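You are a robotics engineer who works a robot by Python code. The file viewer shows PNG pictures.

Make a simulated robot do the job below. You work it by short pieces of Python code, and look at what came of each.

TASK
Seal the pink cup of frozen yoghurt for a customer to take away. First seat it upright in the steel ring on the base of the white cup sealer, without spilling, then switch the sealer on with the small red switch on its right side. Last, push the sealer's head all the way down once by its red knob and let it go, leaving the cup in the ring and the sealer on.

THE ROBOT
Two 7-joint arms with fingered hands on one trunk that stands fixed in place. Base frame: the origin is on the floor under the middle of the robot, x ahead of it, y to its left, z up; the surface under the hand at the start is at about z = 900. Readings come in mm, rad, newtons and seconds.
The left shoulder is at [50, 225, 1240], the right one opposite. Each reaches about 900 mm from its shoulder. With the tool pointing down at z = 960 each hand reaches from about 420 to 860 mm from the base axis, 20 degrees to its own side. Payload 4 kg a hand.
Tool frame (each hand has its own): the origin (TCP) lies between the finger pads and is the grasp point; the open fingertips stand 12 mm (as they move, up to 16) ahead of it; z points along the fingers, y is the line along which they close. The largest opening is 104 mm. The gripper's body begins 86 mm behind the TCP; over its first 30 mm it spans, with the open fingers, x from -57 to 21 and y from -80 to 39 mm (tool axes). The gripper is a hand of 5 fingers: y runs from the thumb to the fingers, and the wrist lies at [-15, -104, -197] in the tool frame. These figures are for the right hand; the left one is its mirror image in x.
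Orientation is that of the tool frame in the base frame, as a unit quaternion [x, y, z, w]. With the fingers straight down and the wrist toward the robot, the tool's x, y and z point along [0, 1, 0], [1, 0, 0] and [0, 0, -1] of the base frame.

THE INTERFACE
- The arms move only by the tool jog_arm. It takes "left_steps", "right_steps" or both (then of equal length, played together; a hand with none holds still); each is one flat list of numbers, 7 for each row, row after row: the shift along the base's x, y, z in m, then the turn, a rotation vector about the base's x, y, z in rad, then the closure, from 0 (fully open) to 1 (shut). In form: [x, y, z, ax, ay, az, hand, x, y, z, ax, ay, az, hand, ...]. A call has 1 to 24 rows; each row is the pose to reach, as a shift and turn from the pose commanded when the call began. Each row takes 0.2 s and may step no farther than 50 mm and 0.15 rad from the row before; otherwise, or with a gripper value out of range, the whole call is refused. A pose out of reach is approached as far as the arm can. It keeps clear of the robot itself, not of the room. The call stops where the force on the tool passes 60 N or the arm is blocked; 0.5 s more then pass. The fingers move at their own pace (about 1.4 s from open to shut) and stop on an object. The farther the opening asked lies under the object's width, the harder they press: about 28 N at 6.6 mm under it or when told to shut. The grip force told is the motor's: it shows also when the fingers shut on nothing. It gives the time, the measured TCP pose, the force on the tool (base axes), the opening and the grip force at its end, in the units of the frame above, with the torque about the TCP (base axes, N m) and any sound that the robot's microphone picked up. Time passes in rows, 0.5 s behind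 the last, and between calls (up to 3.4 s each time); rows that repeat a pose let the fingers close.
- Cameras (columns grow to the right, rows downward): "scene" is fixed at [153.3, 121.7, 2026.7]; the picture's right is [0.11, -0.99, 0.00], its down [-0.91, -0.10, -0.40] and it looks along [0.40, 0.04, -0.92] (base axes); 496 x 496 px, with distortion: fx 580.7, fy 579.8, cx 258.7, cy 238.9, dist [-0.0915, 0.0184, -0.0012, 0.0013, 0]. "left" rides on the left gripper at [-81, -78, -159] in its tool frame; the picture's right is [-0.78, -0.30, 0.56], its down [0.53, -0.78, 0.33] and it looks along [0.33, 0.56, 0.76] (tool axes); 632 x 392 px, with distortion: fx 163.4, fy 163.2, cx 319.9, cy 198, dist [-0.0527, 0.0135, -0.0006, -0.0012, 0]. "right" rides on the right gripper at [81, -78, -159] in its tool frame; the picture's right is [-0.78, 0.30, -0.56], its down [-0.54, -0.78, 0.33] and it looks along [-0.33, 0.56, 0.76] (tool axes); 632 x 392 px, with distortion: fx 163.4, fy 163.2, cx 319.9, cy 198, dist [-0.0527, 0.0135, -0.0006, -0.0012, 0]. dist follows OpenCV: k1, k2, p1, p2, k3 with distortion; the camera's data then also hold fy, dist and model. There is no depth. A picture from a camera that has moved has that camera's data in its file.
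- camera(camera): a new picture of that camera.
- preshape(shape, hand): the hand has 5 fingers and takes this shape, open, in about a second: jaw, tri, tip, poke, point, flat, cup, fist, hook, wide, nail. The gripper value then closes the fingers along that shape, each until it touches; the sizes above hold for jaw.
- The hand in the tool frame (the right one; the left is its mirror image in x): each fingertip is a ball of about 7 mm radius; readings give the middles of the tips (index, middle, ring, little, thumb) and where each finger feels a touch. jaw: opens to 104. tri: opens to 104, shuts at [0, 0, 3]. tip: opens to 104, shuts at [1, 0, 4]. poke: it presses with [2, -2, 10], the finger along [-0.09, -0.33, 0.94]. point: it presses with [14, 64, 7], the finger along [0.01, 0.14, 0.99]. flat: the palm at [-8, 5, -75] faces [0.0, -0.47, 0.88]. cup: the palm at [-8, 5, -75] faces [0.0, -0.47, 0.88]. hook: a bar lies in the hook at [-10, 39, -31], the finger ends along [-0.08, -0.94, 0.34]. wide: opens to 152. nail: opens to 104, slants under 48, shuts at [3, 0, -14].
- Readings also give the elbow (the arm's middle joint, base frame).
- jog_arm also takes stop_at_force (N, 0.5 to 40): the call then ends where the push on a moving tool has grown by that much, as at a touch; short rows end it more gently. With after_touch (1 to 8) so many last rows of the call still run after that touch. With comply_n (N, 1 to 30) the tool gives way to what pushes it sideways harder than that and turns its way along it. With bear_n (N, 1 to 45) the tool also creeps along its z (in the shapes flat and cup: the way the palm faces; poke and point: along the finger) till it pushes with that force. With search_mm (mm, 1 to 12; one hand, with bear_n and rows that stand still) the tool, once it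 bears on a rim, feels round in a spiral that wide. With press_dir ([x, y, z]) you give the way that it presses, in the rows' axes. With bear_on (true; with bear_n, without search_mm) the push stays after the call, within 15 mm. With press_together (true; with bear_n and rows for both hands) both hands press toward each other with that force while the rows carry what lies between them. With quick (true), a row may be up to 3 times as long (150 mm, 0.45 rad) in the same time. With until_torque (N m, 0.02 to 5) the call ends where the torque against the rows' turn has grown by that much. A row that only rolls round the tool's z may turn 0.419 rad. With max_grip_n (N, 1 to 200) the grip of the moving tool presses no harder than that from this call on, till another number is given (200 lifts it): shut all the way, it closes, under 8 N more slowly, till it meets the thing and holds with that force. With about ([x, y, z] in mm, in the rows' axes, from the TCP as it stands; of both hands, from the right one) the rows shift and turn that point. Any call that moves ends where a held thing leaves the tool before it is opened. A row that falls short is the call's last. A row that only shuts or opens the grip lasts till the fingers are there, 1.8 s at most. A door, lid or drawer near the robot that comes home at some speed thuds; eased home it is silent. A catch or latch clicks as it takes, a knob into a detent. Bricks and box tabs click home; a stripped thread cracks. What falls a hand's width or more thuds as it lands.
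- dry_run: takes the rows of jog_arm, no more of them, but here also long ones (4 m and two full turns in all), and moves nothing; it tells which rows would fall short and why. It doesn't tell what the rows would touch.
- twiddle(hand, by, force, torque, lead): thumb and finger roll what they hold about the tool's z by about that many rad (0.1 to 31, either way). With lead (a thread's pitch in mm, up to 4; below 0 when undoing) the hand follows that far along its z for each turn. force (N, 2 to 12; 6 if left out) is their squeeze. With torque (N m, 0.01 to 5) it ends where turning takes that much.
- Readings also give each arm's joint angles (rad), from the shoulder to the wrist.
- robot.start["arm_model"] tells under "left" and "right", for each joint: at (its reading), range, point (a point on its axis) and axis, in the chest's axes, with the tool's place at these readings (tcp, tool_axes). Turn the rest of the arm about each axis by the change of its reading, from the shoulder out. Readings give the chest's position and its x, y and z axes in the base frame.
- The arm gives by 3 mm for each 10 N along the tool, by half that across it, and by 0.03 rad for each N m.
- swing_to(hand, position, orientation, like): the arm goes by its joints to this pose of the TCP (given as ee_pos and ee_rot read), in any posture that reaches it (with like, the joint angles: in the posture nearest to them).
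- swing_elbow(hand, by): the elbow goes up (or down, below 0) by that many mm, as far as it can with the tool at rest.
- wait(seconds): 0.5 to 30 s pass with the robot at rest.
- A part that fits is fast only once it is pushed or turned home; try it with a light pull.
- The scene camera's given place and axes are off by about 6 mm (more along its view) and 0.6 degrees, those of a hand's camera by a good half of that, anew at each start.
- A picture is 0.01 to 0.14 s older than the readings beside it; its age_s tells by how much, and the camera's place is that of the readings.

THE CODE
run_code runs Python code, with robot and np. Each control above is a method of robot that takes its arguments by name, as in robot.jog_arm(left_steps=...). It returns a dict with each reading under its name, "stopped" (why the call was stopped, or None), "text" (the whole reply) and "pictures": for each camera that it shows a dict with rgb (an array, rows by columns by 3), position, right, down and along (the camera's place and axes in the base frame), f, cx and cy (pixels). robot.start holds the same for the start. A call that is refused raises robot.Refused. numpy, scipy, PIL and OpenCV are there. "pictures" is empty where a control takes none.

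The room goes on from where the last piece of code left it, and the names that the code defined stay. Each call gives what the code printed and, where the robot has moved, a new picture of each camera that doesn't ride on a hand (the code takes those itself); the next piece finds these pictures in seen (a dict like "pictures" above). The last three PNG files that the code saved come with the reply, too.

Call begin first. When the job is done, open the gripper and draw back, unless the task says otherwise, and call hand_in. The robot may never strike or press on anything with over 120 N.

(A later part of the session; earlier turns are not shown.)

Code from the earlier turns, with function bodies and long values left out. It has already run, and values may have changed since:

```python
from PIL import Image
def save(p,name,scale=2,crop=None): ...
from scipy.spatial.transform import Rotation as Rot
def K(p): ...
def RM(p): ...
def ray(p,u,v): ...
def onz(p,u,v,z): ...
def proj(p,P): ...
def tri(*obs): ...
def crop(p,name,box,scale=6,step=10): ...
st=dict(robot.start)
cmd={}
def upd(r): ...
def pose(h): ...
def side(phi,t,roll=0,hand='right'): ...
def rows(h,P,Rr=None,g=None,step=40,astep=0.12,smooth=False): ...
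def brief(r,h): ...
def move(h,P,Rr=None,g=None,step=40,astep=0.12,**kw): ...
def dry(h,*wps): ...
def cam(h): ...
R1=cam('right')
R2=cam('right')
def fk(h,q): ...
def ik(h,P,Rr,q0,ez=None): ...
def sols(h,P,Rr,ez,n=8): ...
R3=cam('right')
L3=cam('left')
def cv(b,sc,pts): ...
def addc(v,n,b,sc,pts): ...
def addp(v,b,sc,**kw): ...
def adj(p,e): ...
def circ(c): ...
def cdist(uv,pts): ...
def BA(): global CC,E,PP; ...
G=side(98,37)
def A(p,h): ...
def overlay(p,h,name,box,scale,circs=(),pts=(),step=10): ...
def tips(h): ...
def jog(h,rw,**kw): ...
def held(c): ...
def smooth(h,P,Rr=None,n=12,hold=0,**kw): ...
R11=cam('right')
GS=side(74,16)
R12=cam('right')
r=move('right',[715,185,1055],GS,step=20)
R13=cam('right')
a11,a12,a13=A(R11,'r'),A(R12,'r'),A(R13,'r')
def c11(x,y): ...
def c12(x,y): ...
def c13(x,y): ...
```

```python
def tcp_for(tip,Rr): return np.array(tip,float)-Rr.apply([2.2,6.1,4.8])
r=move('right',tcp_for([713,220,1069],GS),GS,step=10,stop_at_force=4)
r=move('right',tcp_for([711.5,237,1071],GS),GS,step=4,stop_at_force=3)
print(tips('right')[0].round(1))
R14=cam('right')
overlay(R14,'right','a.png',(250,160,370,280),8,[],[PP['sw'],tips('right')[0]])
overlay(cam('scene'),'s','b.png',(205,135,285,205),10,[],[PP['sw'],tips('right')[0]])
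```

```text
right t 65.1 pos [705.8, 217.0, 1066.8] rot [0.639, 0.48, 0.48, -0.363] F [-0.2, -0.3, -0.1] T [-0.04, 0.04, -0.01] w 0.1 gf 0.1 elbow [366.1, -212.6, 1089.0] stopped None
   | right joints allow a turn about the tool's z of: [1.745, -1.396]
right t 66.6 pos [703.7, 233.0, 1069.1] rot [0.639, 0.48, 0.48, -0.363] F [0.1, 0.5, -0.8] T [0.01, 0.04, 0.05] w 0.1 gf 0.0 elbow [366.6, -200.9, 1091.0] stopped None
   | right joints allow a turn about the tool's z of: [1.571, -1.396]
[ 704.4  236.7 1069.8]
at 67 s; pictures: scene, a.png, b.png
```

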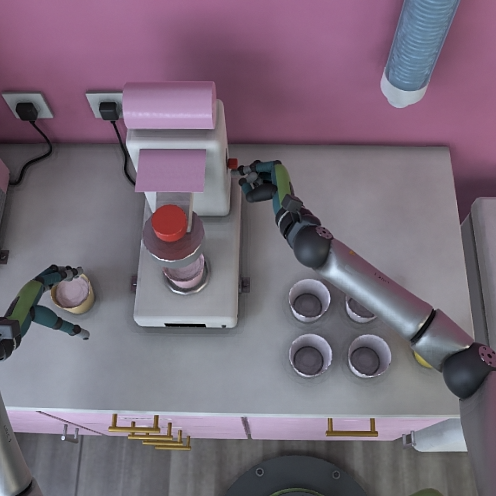

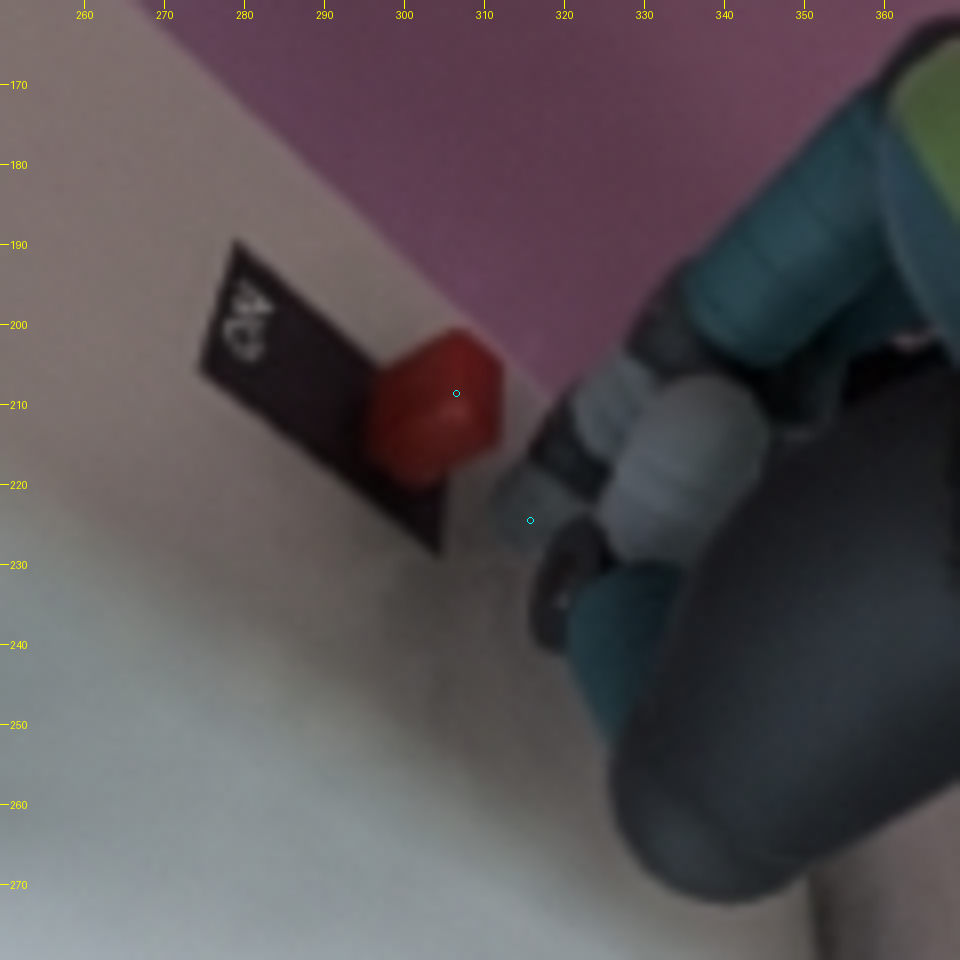

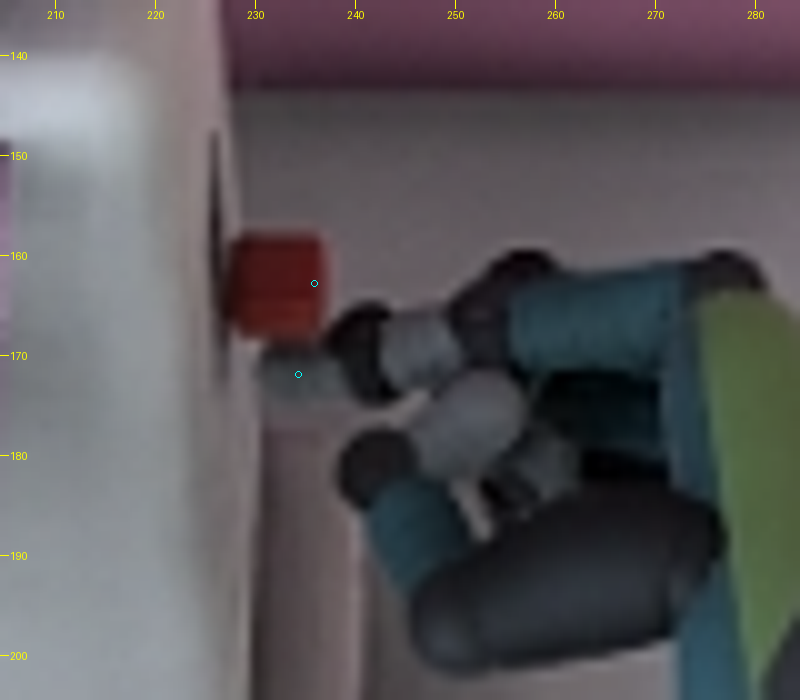

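```python
print(st['right_fingertips'])
r=jog('right',[[0.0035,0.001,0,0,0,0,0],[0.007,0.002,0,0,0,0,0],[0.007,0.002,0,0,0,0,0]],stop_at_force=4)
print(tips('right')[0].round(1))
r=jog('right',[[0,0,z/1000,0,0,0,0] for z in np.arange(2,31,2.0)],stop_at_force=10)
print(tips('right')[0].round(1))
R15=cam('right');L11=cam('left')
overlay(R15,'right','a.png',(250,160,370,280),8,[],[PP['sw'],tips('right')[0]])
overlay(cam('scene'),'s','b.png',(125,135,285,335),5,[],[PP['sw'],tips('right')[0]])
crop(L11,'l.png',(320,40,540,290),4)
```

```text
[[1.7, -0.3, 3.4], [-9.0, -2.6, -46.7], [-25.5, -7.5, -54.8], [-37.1, -8.4, -61.9], [6.1, -3.1, -40.8]]
right t 67.4 pos [710.6, 236.8, 1070.2] rot [0.638, 0.48, 0.48, -0.362] F [1.4, 0.0, 0.2] T [0.0, 0.0, -0.02] w 0.1 gf 0.2 elbow [369.7, -192.0, 1102.2] stopped None
   | right joints allow a turn about the tool's z of: [1.571, -0.873]
[ 711.3  240.5 1070.9]
right t 71.0 pos [711.6, 235.2, 1090.7] rot [0.638, 0.48, 0.48, -0.363] F [-0.9, -1.6, -5.6] T [0.04, 0.03, 0.01] w 0.1 gf 0.1 elbow [377.0, -197.4, 1112.8] stopped stopped in row 15 (right hand): the force on the tool changed by as much as was asked; the commanded pose now lies on the row's line, as far along as the tool got
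   | right_touch: [[8.5, 3.9, -6.6], -, -, -, -]
   | right joints allow a turn about the tool's z of: [1.571, -1.396]
   | heard: click
   | stopped in row 15 (right hand): the force on the tool changed by as much as was asked; the commanded pose now lies on the row's line, as far along as the tool got
[ 713.5  238.7 1092. ]
at 71 s; pictures: scene, a.png, b.png, l.png
```

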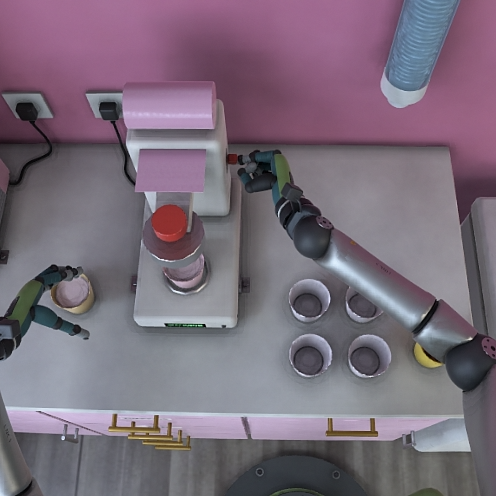

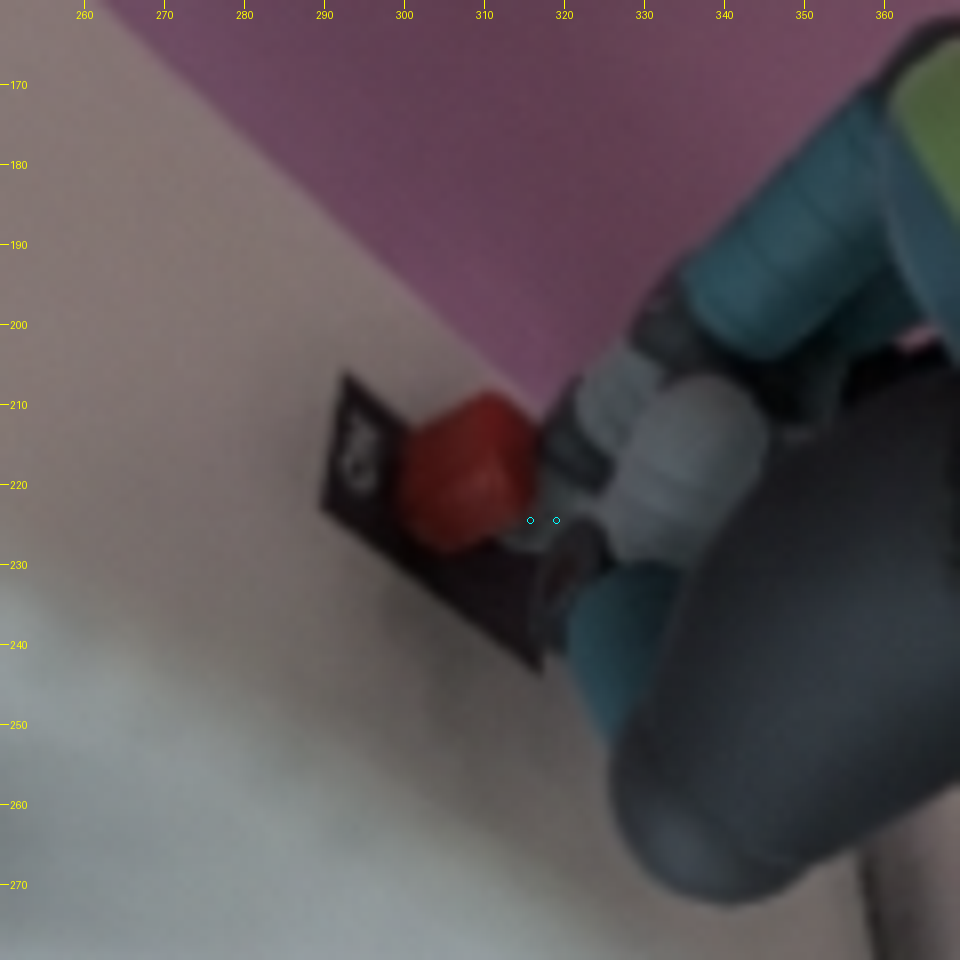

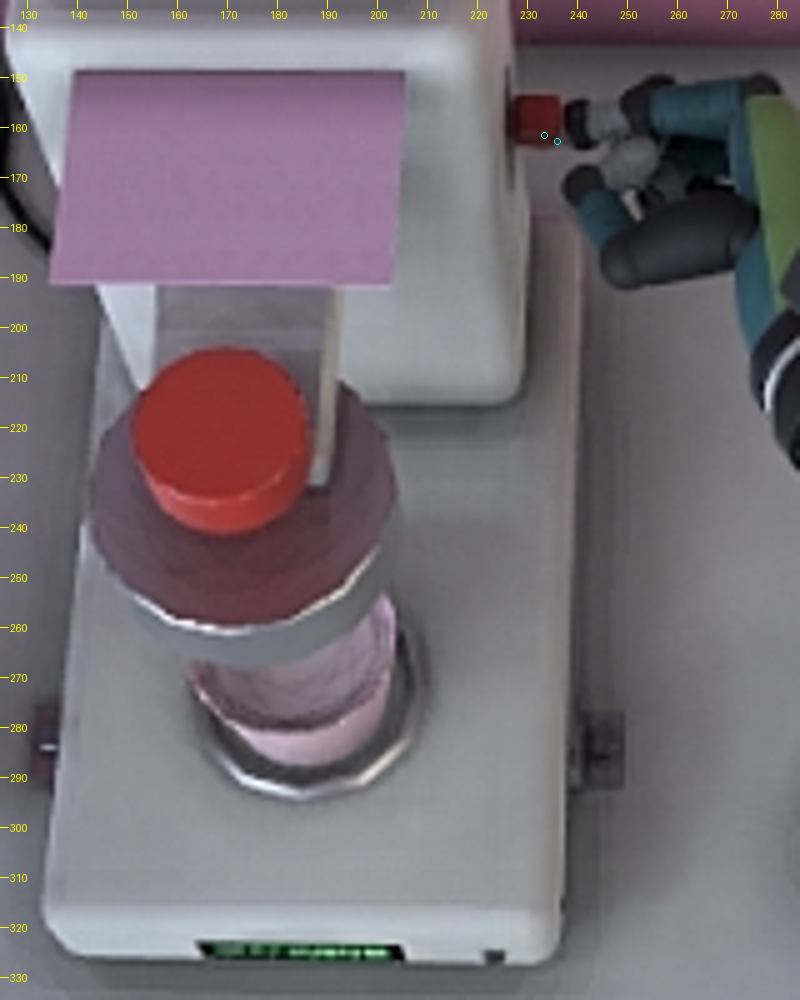

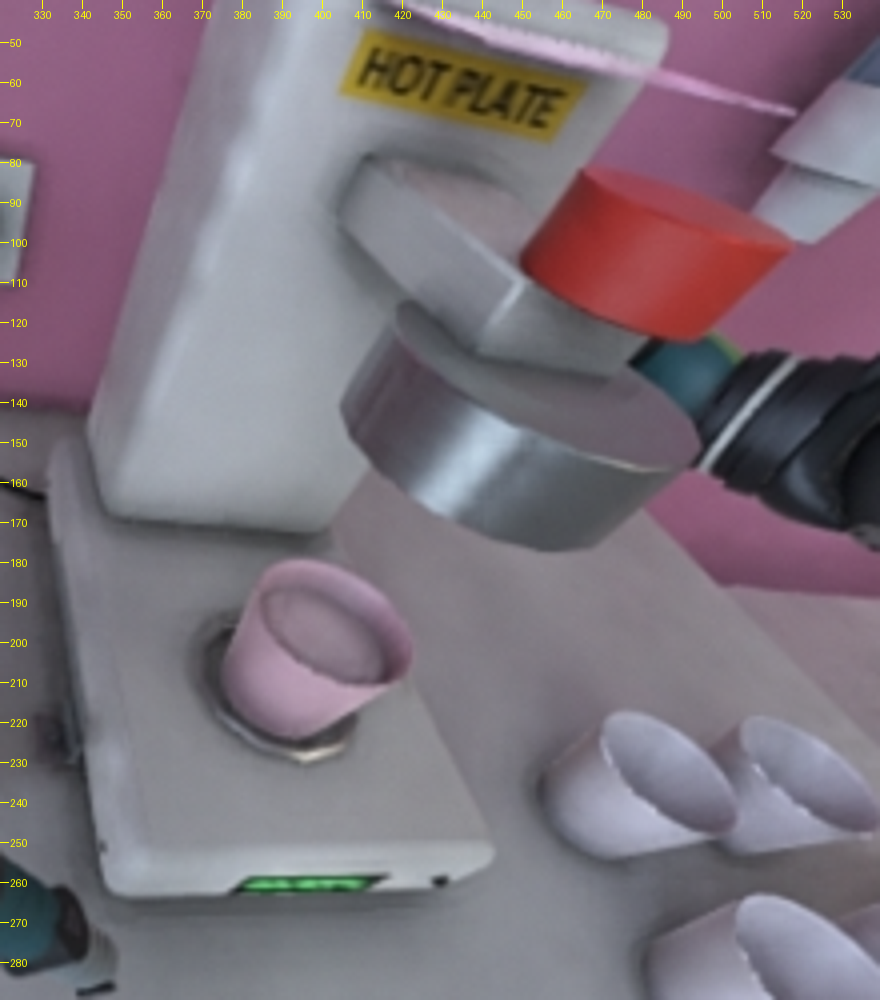

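```python
r=jog('right',[[0,0,-0.004,0,0,0,0],[0.001,-0.01,-0.005,0,0,0,0],[0.002,-0.025,-0.005,0,0,0,0],[0.003,-0.05,0,0,0,0,0]])
R16=cam('right');crop(R16,'a.png',(210,160,370,290),6)
dry('left',([350,420,1000],side(-65,30,hand='left')))
```

```text
right t 72.4 pos [712.7, 182.6, 1092.5] rot [0.639, 0.48, 0.48, -0.363] F [-0.2, 0.0, -0.2] T [-0.02, 0.01, -0.01] w 0.1 gf 0.1 elbow [374.0, -246.0, 1106.2] stopped None
   | right joints allow a turn about the tool's z of: [1.745, -1.571]
every row is in reach
left fingertips at the last pose, as now bent (base frame): [[405.0, 440.0, 1003.0], [403.0, 448.0, 988.0], [398.0, 459.0, 975.0], [386.0, 479.0, 972.0], [297.0, 394.0, 998.0]]
at 72 s; pictures: scene, a.png
```

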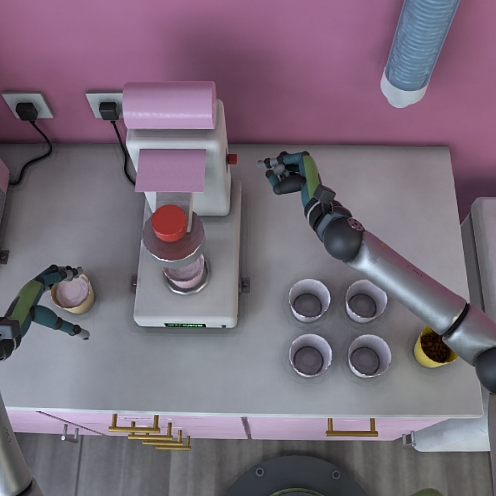

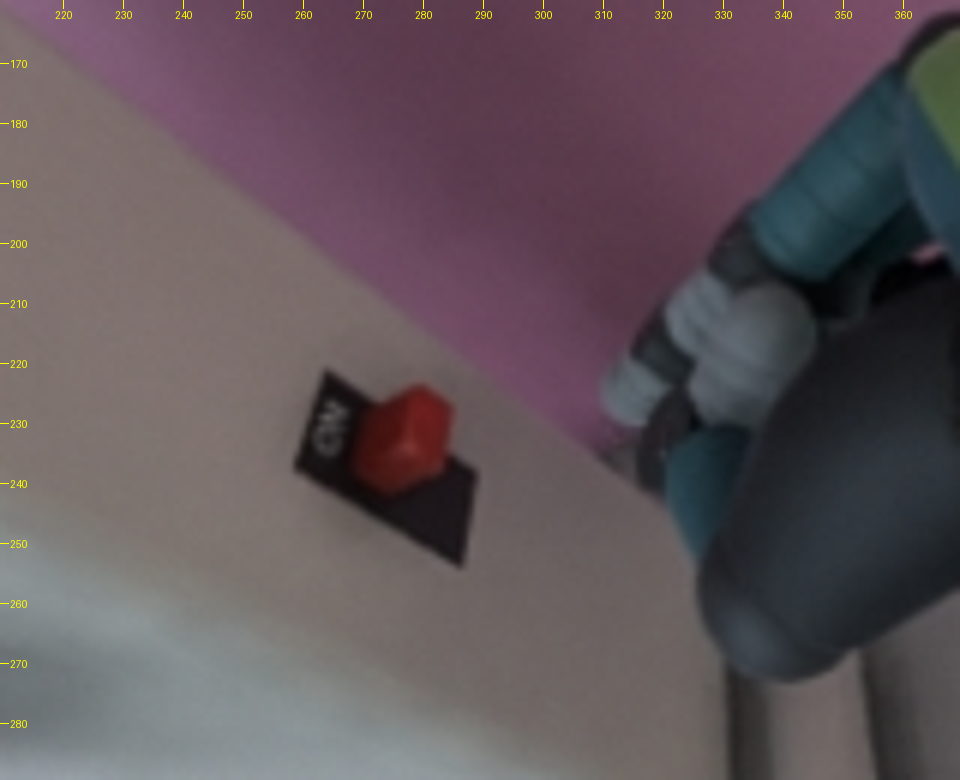

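```python
r=move('right',[620,90,1200],side(80,30),step=30)
r=robot.preshape(shape='fist',hand='left');upd(r)
GL=side(-85,25,hand='left')
dry('left',([350,400,1050],GL),([345,300,1010],GL))
```

```text
right t 74.1 pos [619.4, 90.0, 1200.7] rot [0.663, 0.558, 0.383, -0.321] F [0.0, -0.2, 0.1] T [-0.01, 0.02, -0.02] w 0.1 gf 0.1 elbow [369.3, -370.6, 1221.6] stopped None
   | right joints allow a turn about the tool's z of: [2.094, -6.283]
every row is in reach
left fingertips at the last pose, as now bent (base frame): [[335.0, 346.0, 1036.0], [333.0, 353.0, 1025.0], [329.0, 364.0, 1012.0], [328.0, 369.0, 1002.0], [364.0, 311.0, 1037.0]]
at 76 s; pictures: scene
```

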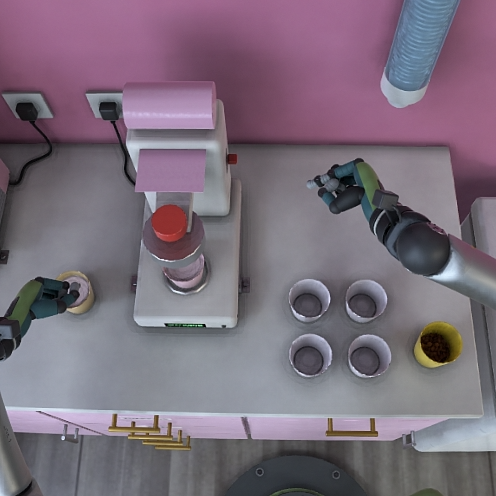

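```python
r=move('left',[350,400,1050],GL,step=25,astep=0.08)
r=move('left',[345,310,1000],GL,step=25);print(st['left_joint angles'])
L12=cam('left');save(L12,'l.png',2)
uv=proj(A(L12,'l'),[434,304,938])[0].astype(int);print(uv)
crop(L12,'a.png',(uv[0]-50,uv[1]-35,uv[0]+60,uv[1]+35),9)
```

```text
left t 77.4 pos [350.3, 401.2, 1048.8] rot [0.571, 0.622, -0.361, 0.397] F [-0.1, 0.2, 0.0] T [0.02, 0.0, -0.02] w 95.9 gf 0.0 elbow [-11.4, 416.6, 954.8] stopped None
   | left joints allow a turn about the tool's z of: [0.175, -6.283]
left t 78.9 pos [343.3, 311.1, 1000.9] rot [0.569, 0.623, -0.365, 0.394] F [0.4, 0.4, 0.1] T [0.0, 0.02, 0.0] w 95.9 gf 0.1 elbow [-41.7, 350.1, 924.6] stopped None
   | left joints allow a turn about the tool's z of: [0.175, -6.283]
[-0.323, 0.326, 0.771, 2.162, -1.515, 1.463, -2.812]
[296 201]
at 79 s; pictures: scene, l.png, a.png
```

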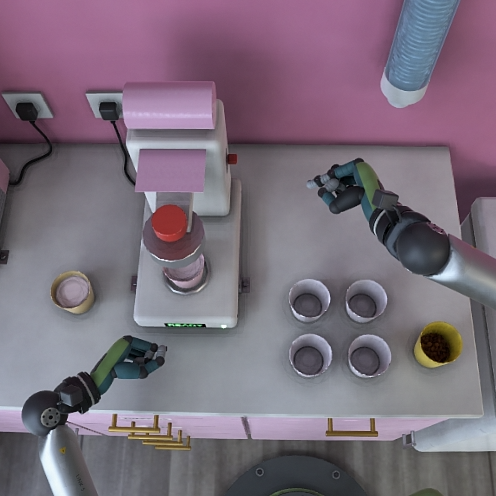

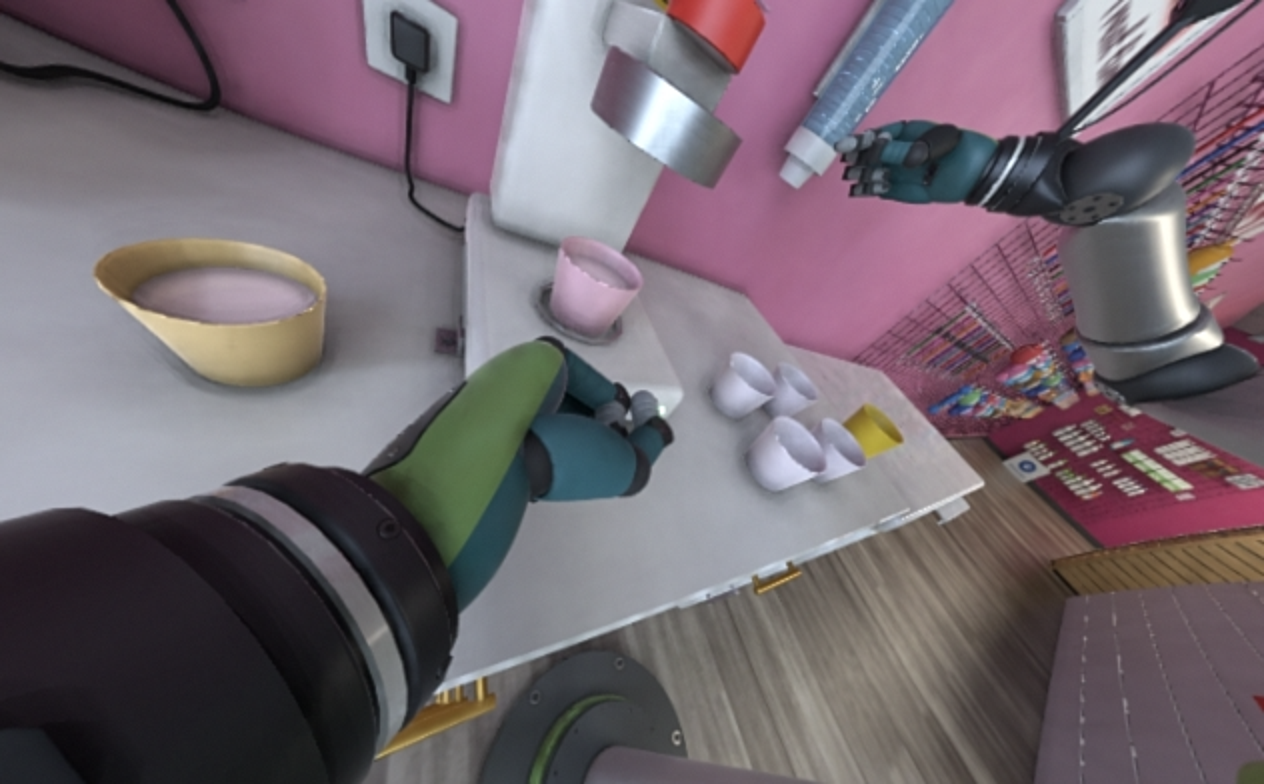

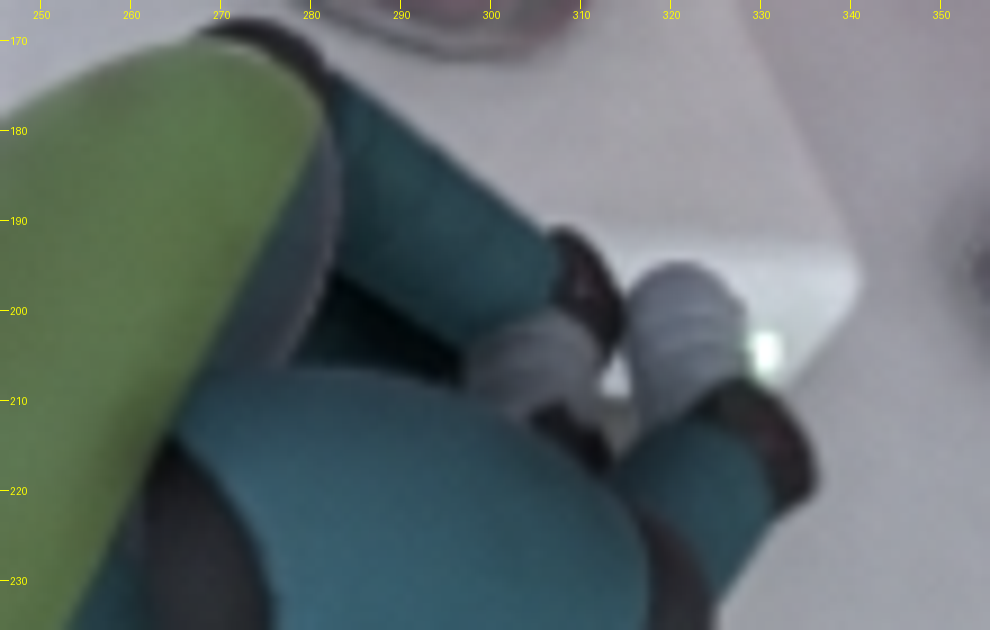

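```python
GL=side(-78,35,hand='left')
r=move('left',[335,400,1000],GL,step=25,astep=0.08)
L12=cam('left');save(L12,'l.png',2)
uv=proj(A(L12,'l'),[434,304,938])[0].astype(int);print(uv)
crop(L12,'a.png',(uv[0]-50,uv[1]-35,uv[0]+60,uv[1]+35),9)
im=Image.fromarray(cam('scene')['rgb']).crop((155,315,235,335)).resize((960,600),Image.BICUBIC);im.save('b.png')
GP=side(70,45)
```

```text
left t 80.1 pos [336.5, 398.3, 999.8] rot [0.559, 0.689, -0.29, 0.36] F [0.8, 0.2, 0.3] T [0.03, 0.04, 0.0] w 95.9 gf 0.0 elbow [-52.5, 387.7, 942.9] stopped None
   | left joints allow a turn about the tool's z of: [0.0, -6.283]
[350 204]
at 80 s; pictures: scene, l.png, a.png, b.png
```

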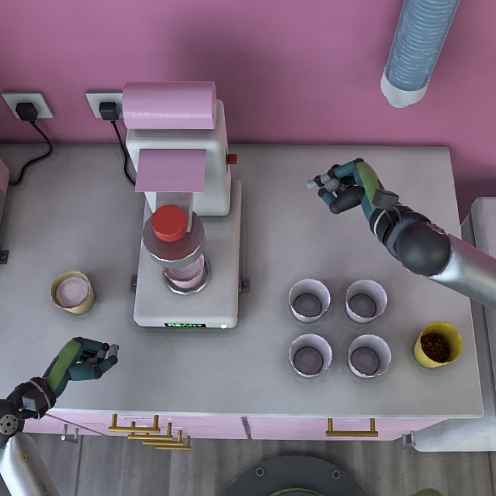

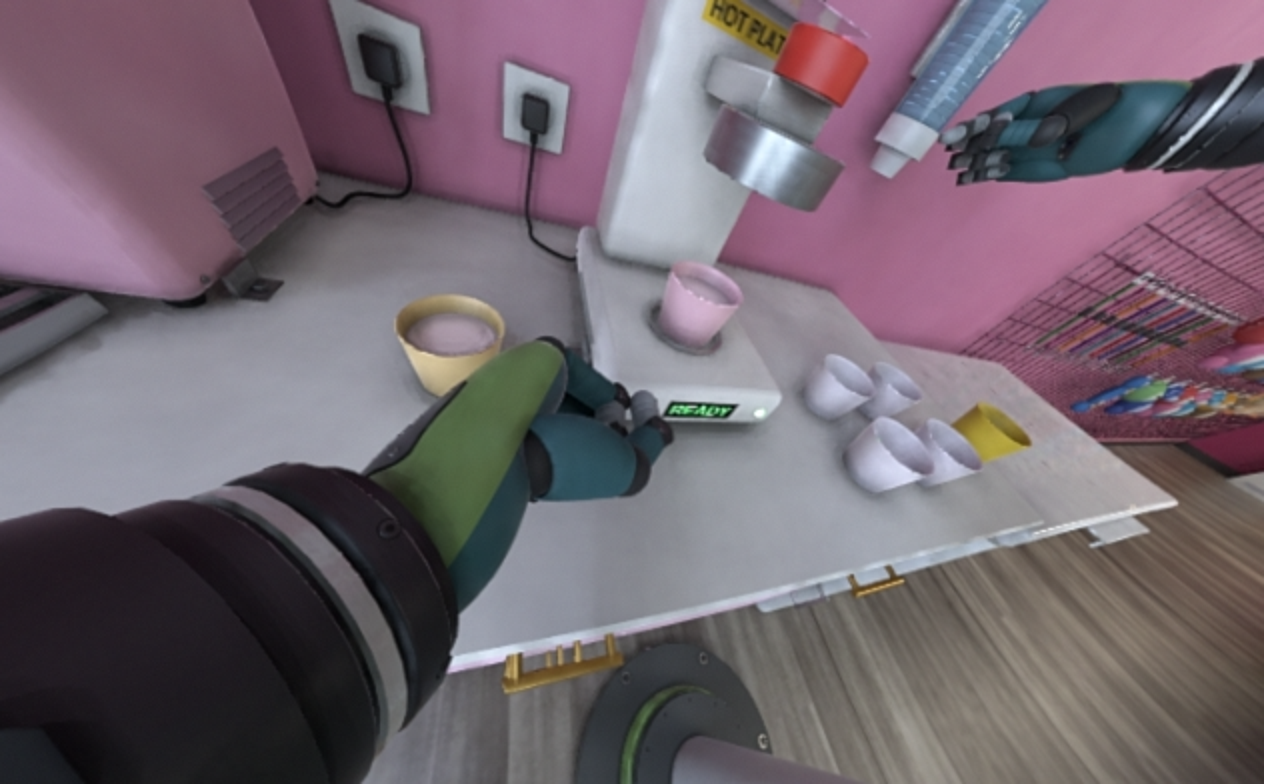

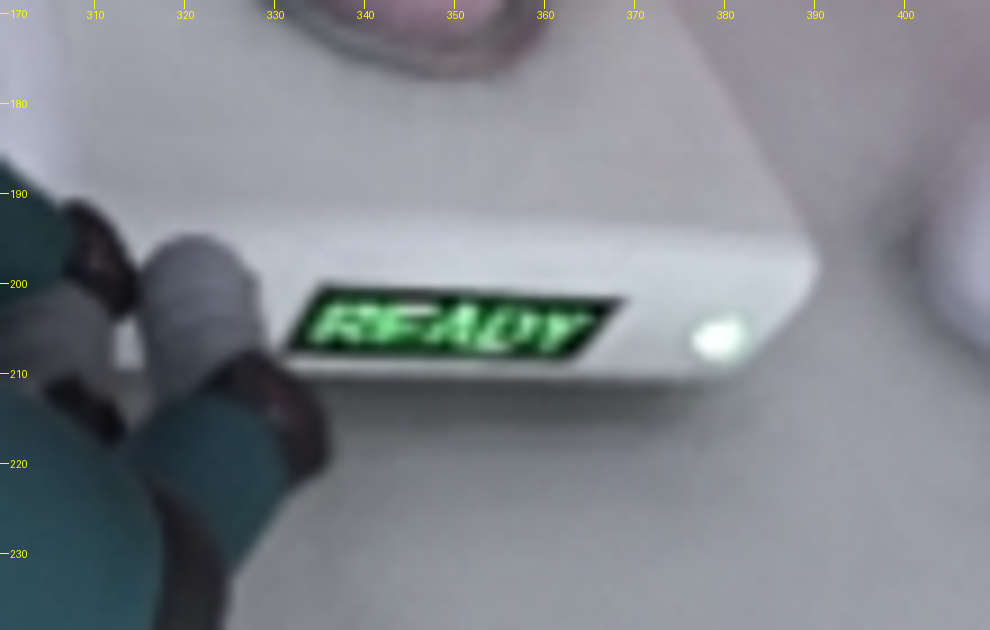

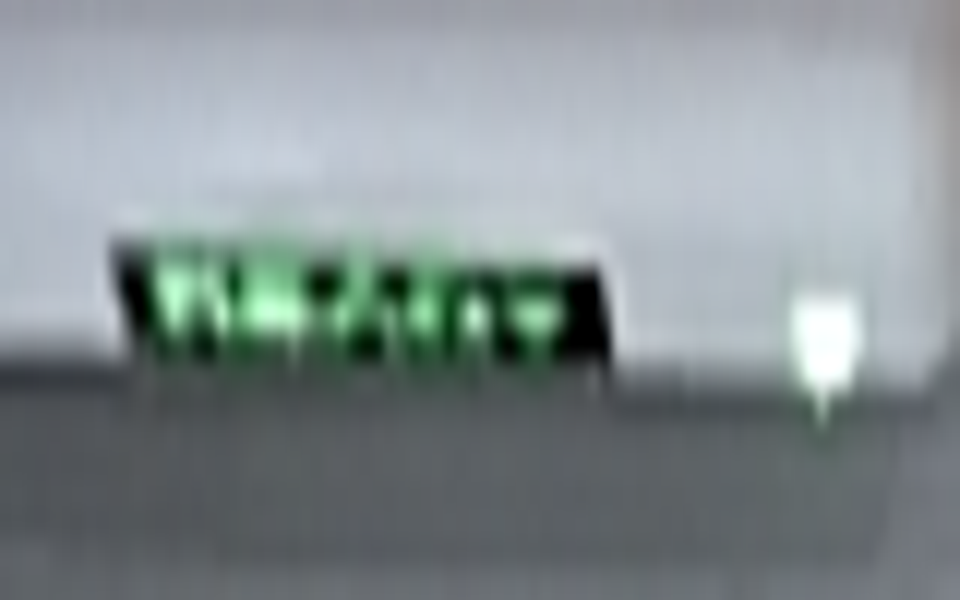

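```python
def pressR(psi):
    D=Rot.from_euler('z',psi,degrees=True)*Rot.from_matrix(np.array([[0,1,0],[1,0,0],[0,0,-1.]]).T)
    f=D.apply([-0.09,-0.33,0.94]);f/=np.linalg.norm(f);ax=np.cross(f,[0,0,-1]);an=np.arcsin(np.linalg.norm(ax))
    return Rot.from_rotvec(ax/np.linalg.norm(ax)*an)*D
ax_=np.array([np.cos(np.radians(5.3)),np.sin(np.radians(5.3)),0])
KN=np.array([532.8,313.7,1200.3])
print('film edge ahead of knob centre',((PP['fFL']+PP['fFR'])/2-KN)@ax_)
for psi in(10,20,30):
    GP=pressR(psi)
    corners=np.array([[x,y,z] for x in(-58,23) for y in(41,) for z in(-45,-80)])
    print(psi,(GP.apply(corners-[2,-2,10])@ax_).round())
    for z in(1230,1100):
        q,e,a,pts=ik('right',np.array([530,313,z+10.]),GP,np.array(st['right_joint angles']),1250);print('  ',q.round(2),round(e,1),pts[3].round(),pts[5].round())
GP=pressR(18)
dry('right',([500,150,1290],GP),([528,313,1270],GP),([528,313,1100],GP))
```

```text
film edge ahead of knob centre 39.778804140157206
10 [29. 17. 21. 10.]
   [ 1.83 -0.4  -1.37  1.13  0.79 -1.47  1.38] 0.9 [ 353.  -70. 1323.] [ 374.  253. 1389.]
   [ 1.6  -0.38 -1.54  1.23  0.62 -1.41  1.54] 0.0 [ 367.  -76. 1250.] [ 374.  254. 1260.]
20 [39. 29. 18.  7.]
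   [ 1.58 -0.4  -1.1   1.2   0.53 -1.49  1.08] 0.0 [ 365.  -72. 1252.] [ 387.  228. 1390.]
   [ 1.6  -0.3  -1.54  1.3   0.65 -1.26  1.43] 0.0 [ 378. -102. 1250.] [ 387.  228. 1260.]
30 [49. 39. 14.  5.]
   [ 1.57 -0.33 -1.1   1.24  0.65 -1.36  0.95] 0.0 [ 375.  -94. 1250.] [ 404.  204. 1390.]
   [ 1.6  -0.23 -1.54  1.35  0.71 -1.1   1.3 ] 0.0 [ 386. -126. 1250.] [ 404.  204. 1260.]
every row is in reach
right fingertips at the last pose, as now bent (base frame): [[527.0, 318.0, 1098.0], [516.0, 297.0, 1142.0], [515.0, 280.0, 1147.0], [516.0, 267.0, 1152.0], [512.0, 312.0, 1138.0]]
at 80 s; pictures: scene
```

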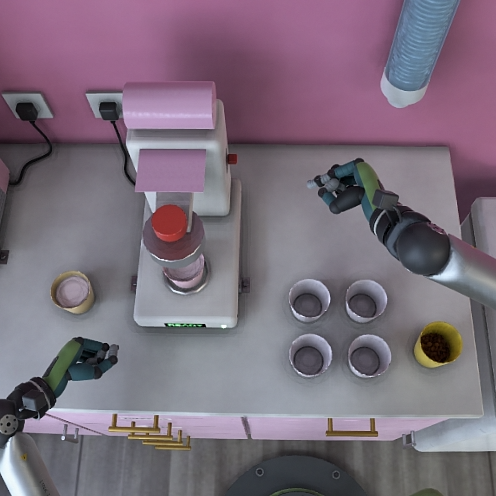

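```python
lean=Rot.from_rotvec(np.radians(-5)*np.array([-ax_[1],ax_[0],0]))
GP=lean*pressR(20);print(GP.apply([-0.09,-0.33,0.94]).round(2))
TIP=np.array([1.7,-0.3,3.6])
def tcp_for(tip,Rr): return np.array(tip,float)-Rr.apply(TIP)
PK=KN-6*ax_
dry('right',([500,130,1290],GP),(tcp_for(PK+[-15,0,60],GP),GP),(tcp_for(PK+[0,0,25],GP),GP),(tcp_for(PK+[0,0,-100],GP),GP))
r=move('right',[500,130,1290],GP,step=30,astep=0.1)
r=move('right',tcp_for(PK+[-15,0,60],GP),GP,step=30)
r=move('right',tcp_for(PK+[0,0,22],GP),GP,step=10,stop_at_force=4)
print(tips('right').round(1),st['right_joint angles'])
R17=cam('right');L13=cam('left')
overlay(R17,'right','r.png',(200,100,440,320),4,[CC['knob']],[tips('right')[0]])
overlay(L13,'left','l.png',(300,0,500,220),4,[CC['knob']],[tips('right')[0]])
overlay(cam('scene'),'s','a.png',(100,140,280,335),5,[CC['knob']],[tips('right')[0]])
```

```text
[ 0.09  0.01 -1.  ]
every row is in reach
right fingertips at the last pose, as now bent (base frame): [[525.0, 316.0, 1101.0], [511.0, 294.0, 1144.0], [511.0, 277.0, 1149.0], [511.0, 264.0, 1154.0], [507.0, 309.0, 1140.0]]
right t 82.8 pos [502.1, 133.8, 1289.5] rot [0.56, 0.801, 0.192, 0.09] F [1.1, -0.7, 0.9] T [-0.01, -0.02, 0.0] w 0.1 gf 0.1 elbow [352.8, -282.1, 1403.0] stopped None
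   | right joints allow a turn about the tool's z of: [2.094, -3.491]
right t 84.5 pos [511.8, 309.0, 1265.8] rot [0.555, 0.804, 0.192, 0.091] F [-0.6, -0.7, 1.0] T [0.0, -0.02, 0.0] w 0.1 gf 0.0 elbow [343.2, -105.5, 1390.1] stopped None
   | right joints allow a turn about the tool's z of: [0.175, -1.745]
right t 86.8 pos [524.4, 311.1, 1223.6] rot [0.555, 0.804, 0.193, 0.091] F [0.1, 0.3, 0.1] T [-0.03, -0.03, 0.0] w 0.1 gf 0.0 elbow [354.9, -106.4, 1365.0] stopped None
   | right joints allow a turn about the tool's z of: [0.175, -1.745]
[[ 522.8  313.3 1221.5]
 [ 508.6  292.2 1264.4]
 [ 507.6  273.7 1268.6]
 [ 508.5  261.1 1273.9]
 [ 503.8  306.6 1259.3]] [1.963, -0.288, -1.607, 1.311, 0.922, -1.201, 1.487]
at 87 s; pictures: scene, r.png, l.png, a.png
```

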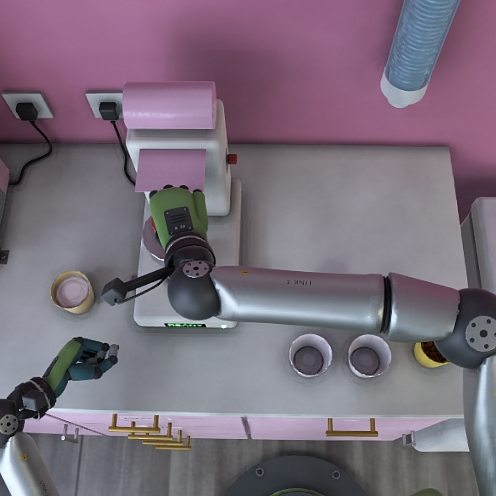

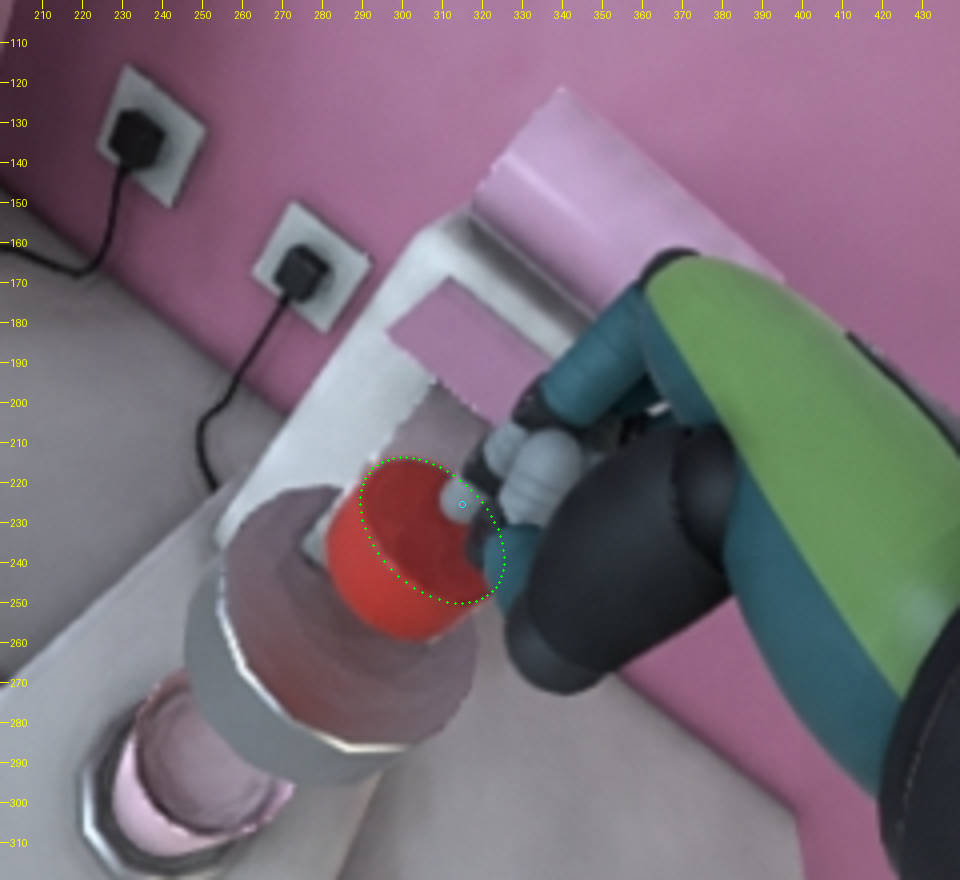

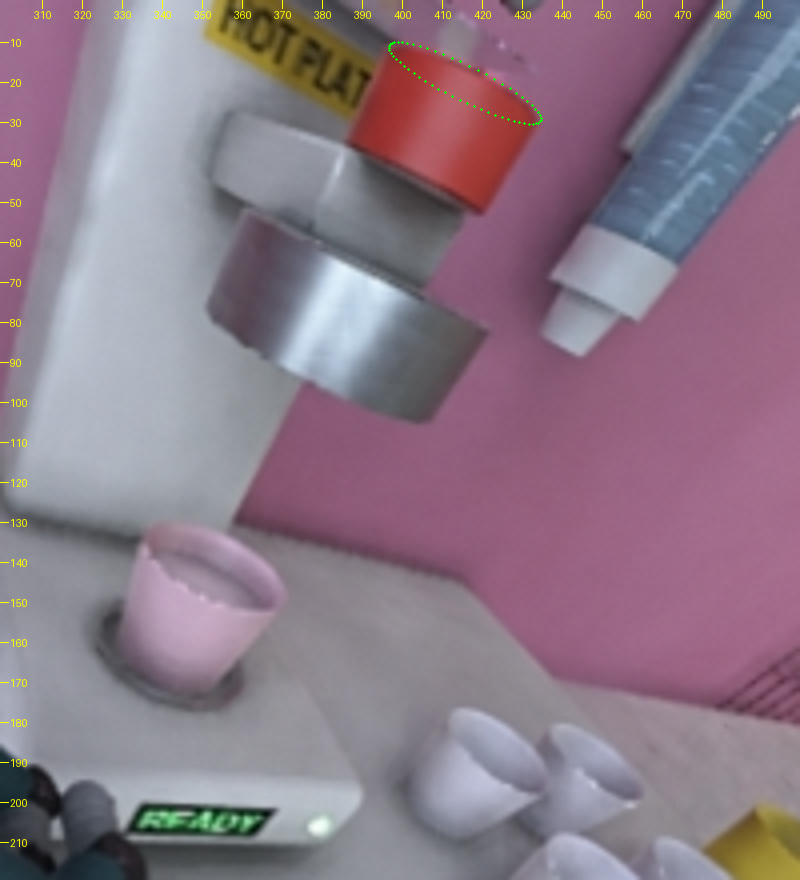

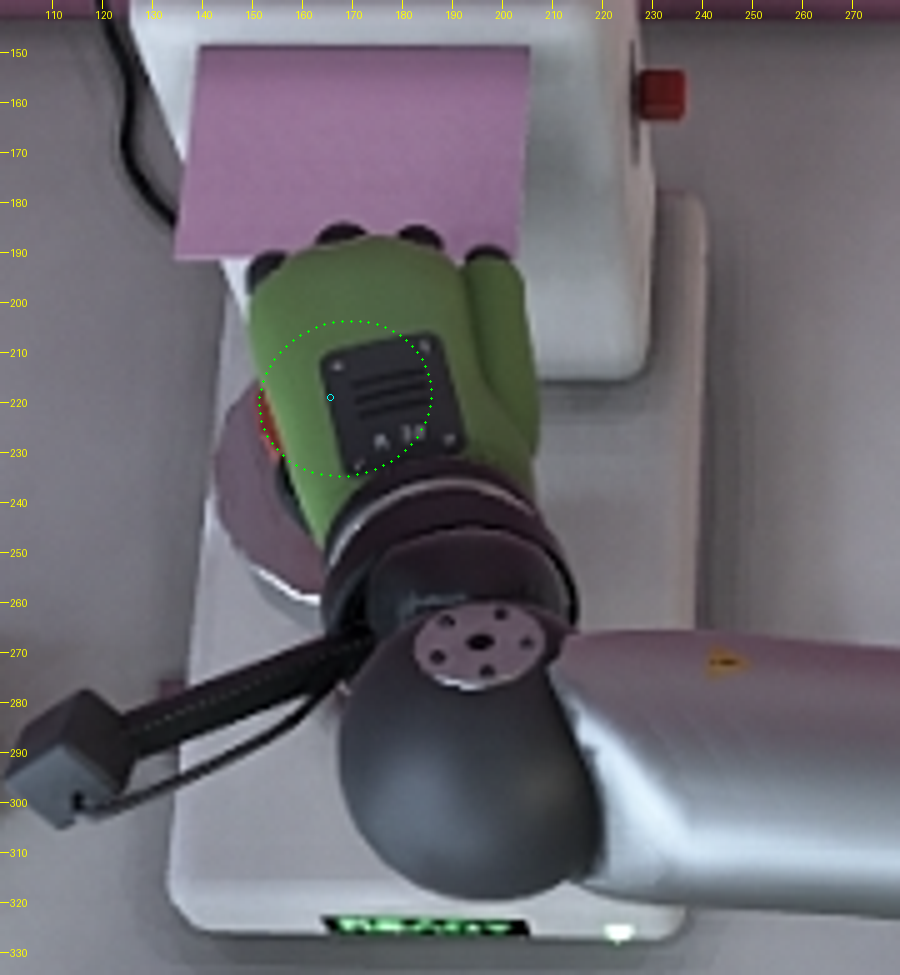

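```python
print(onz(A(seen['scene'],'s'),168,184,1300).round())
r=jog('right',[[0.003,0,-0.004,0,0,0,0],[0.006,0,-0.008,0,0,0,0]],stop_at_force=4)
print(tips('right')[0].round(1))
r=jog('right',[[0,0,-z/1000,0,0,0,0] for z in list(np.arange(3,31,3.0))+[30,30,30]],stop_at_force=35)
print(tips('right')[0].round(1))
if not r['stopped']:
    r=jog('right',[[0,0,-z/1000,0,0,0,0] for z in list(np.arange(4,33,4.0))+[32,32,32]],stop_at_force=25)
    print(tips('right')[0].round(1))
L14=cam('left');crop(L14,'l.png',(300,0,500,220),4)
R18=cam('right');crop(R18,'r.png',(200,100,440,320),4)
```

```text
[ 542.  301. 1300.]
right t 87.6 pos [532.3, 311.8, 1215.6] rot [0.555, 0.804, 0.193, 0.091] F [0.2, -0.1, -0.1] T [-0.01, -0.01, -0.03] w 0.1 gf 0.1 elbow [357.8, -105.0, 1361.8] stopped None
   | right joints allow a turn about the tool's z of: [0.175, -1.745]
[ 530.7  314.  1213.5]
right t 90.4 pos [530.9, 311.1, 1187.6] rot [0.555, 0.804, 0.193, 0.092] F [-1.7, -0.2, 4.1] T [0.02, 0.01, -0.03] w 0.1 gf 0.1 elbow [364.8, -104.7, 1336.5] stopped None
   | right_touch: [[2.9, 3.9, 11.4], -, -, -, -]
   | right joints allow a turn about the tool's z of: [0.175, -1.745]
   mean [-1.8, -0.33, 3.53]
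[ 533.1  314.7 1184.5]
right t 92.8 pos [530.1, 311.9, 1158.5] rot [0.556, 0.803, 0.194, 0.094] F [2.0, -1.1, 6.9] T [0.06, -0.04, 0.01] w 0.1 gf 0.1 elbow [372.9, -103.3, 1308.0] stopped None
   | right_touch: [[3.2, -0.5, 8.9], -, -, -, -]
   | right joints allow a turn about the tool's z of: [0.175, -1.92]
   mean [1.89, -0.42, 6.49]
[ 529.9  315.5 1155.8]
at 93 s; pictures: scene, l.png, r.png
```

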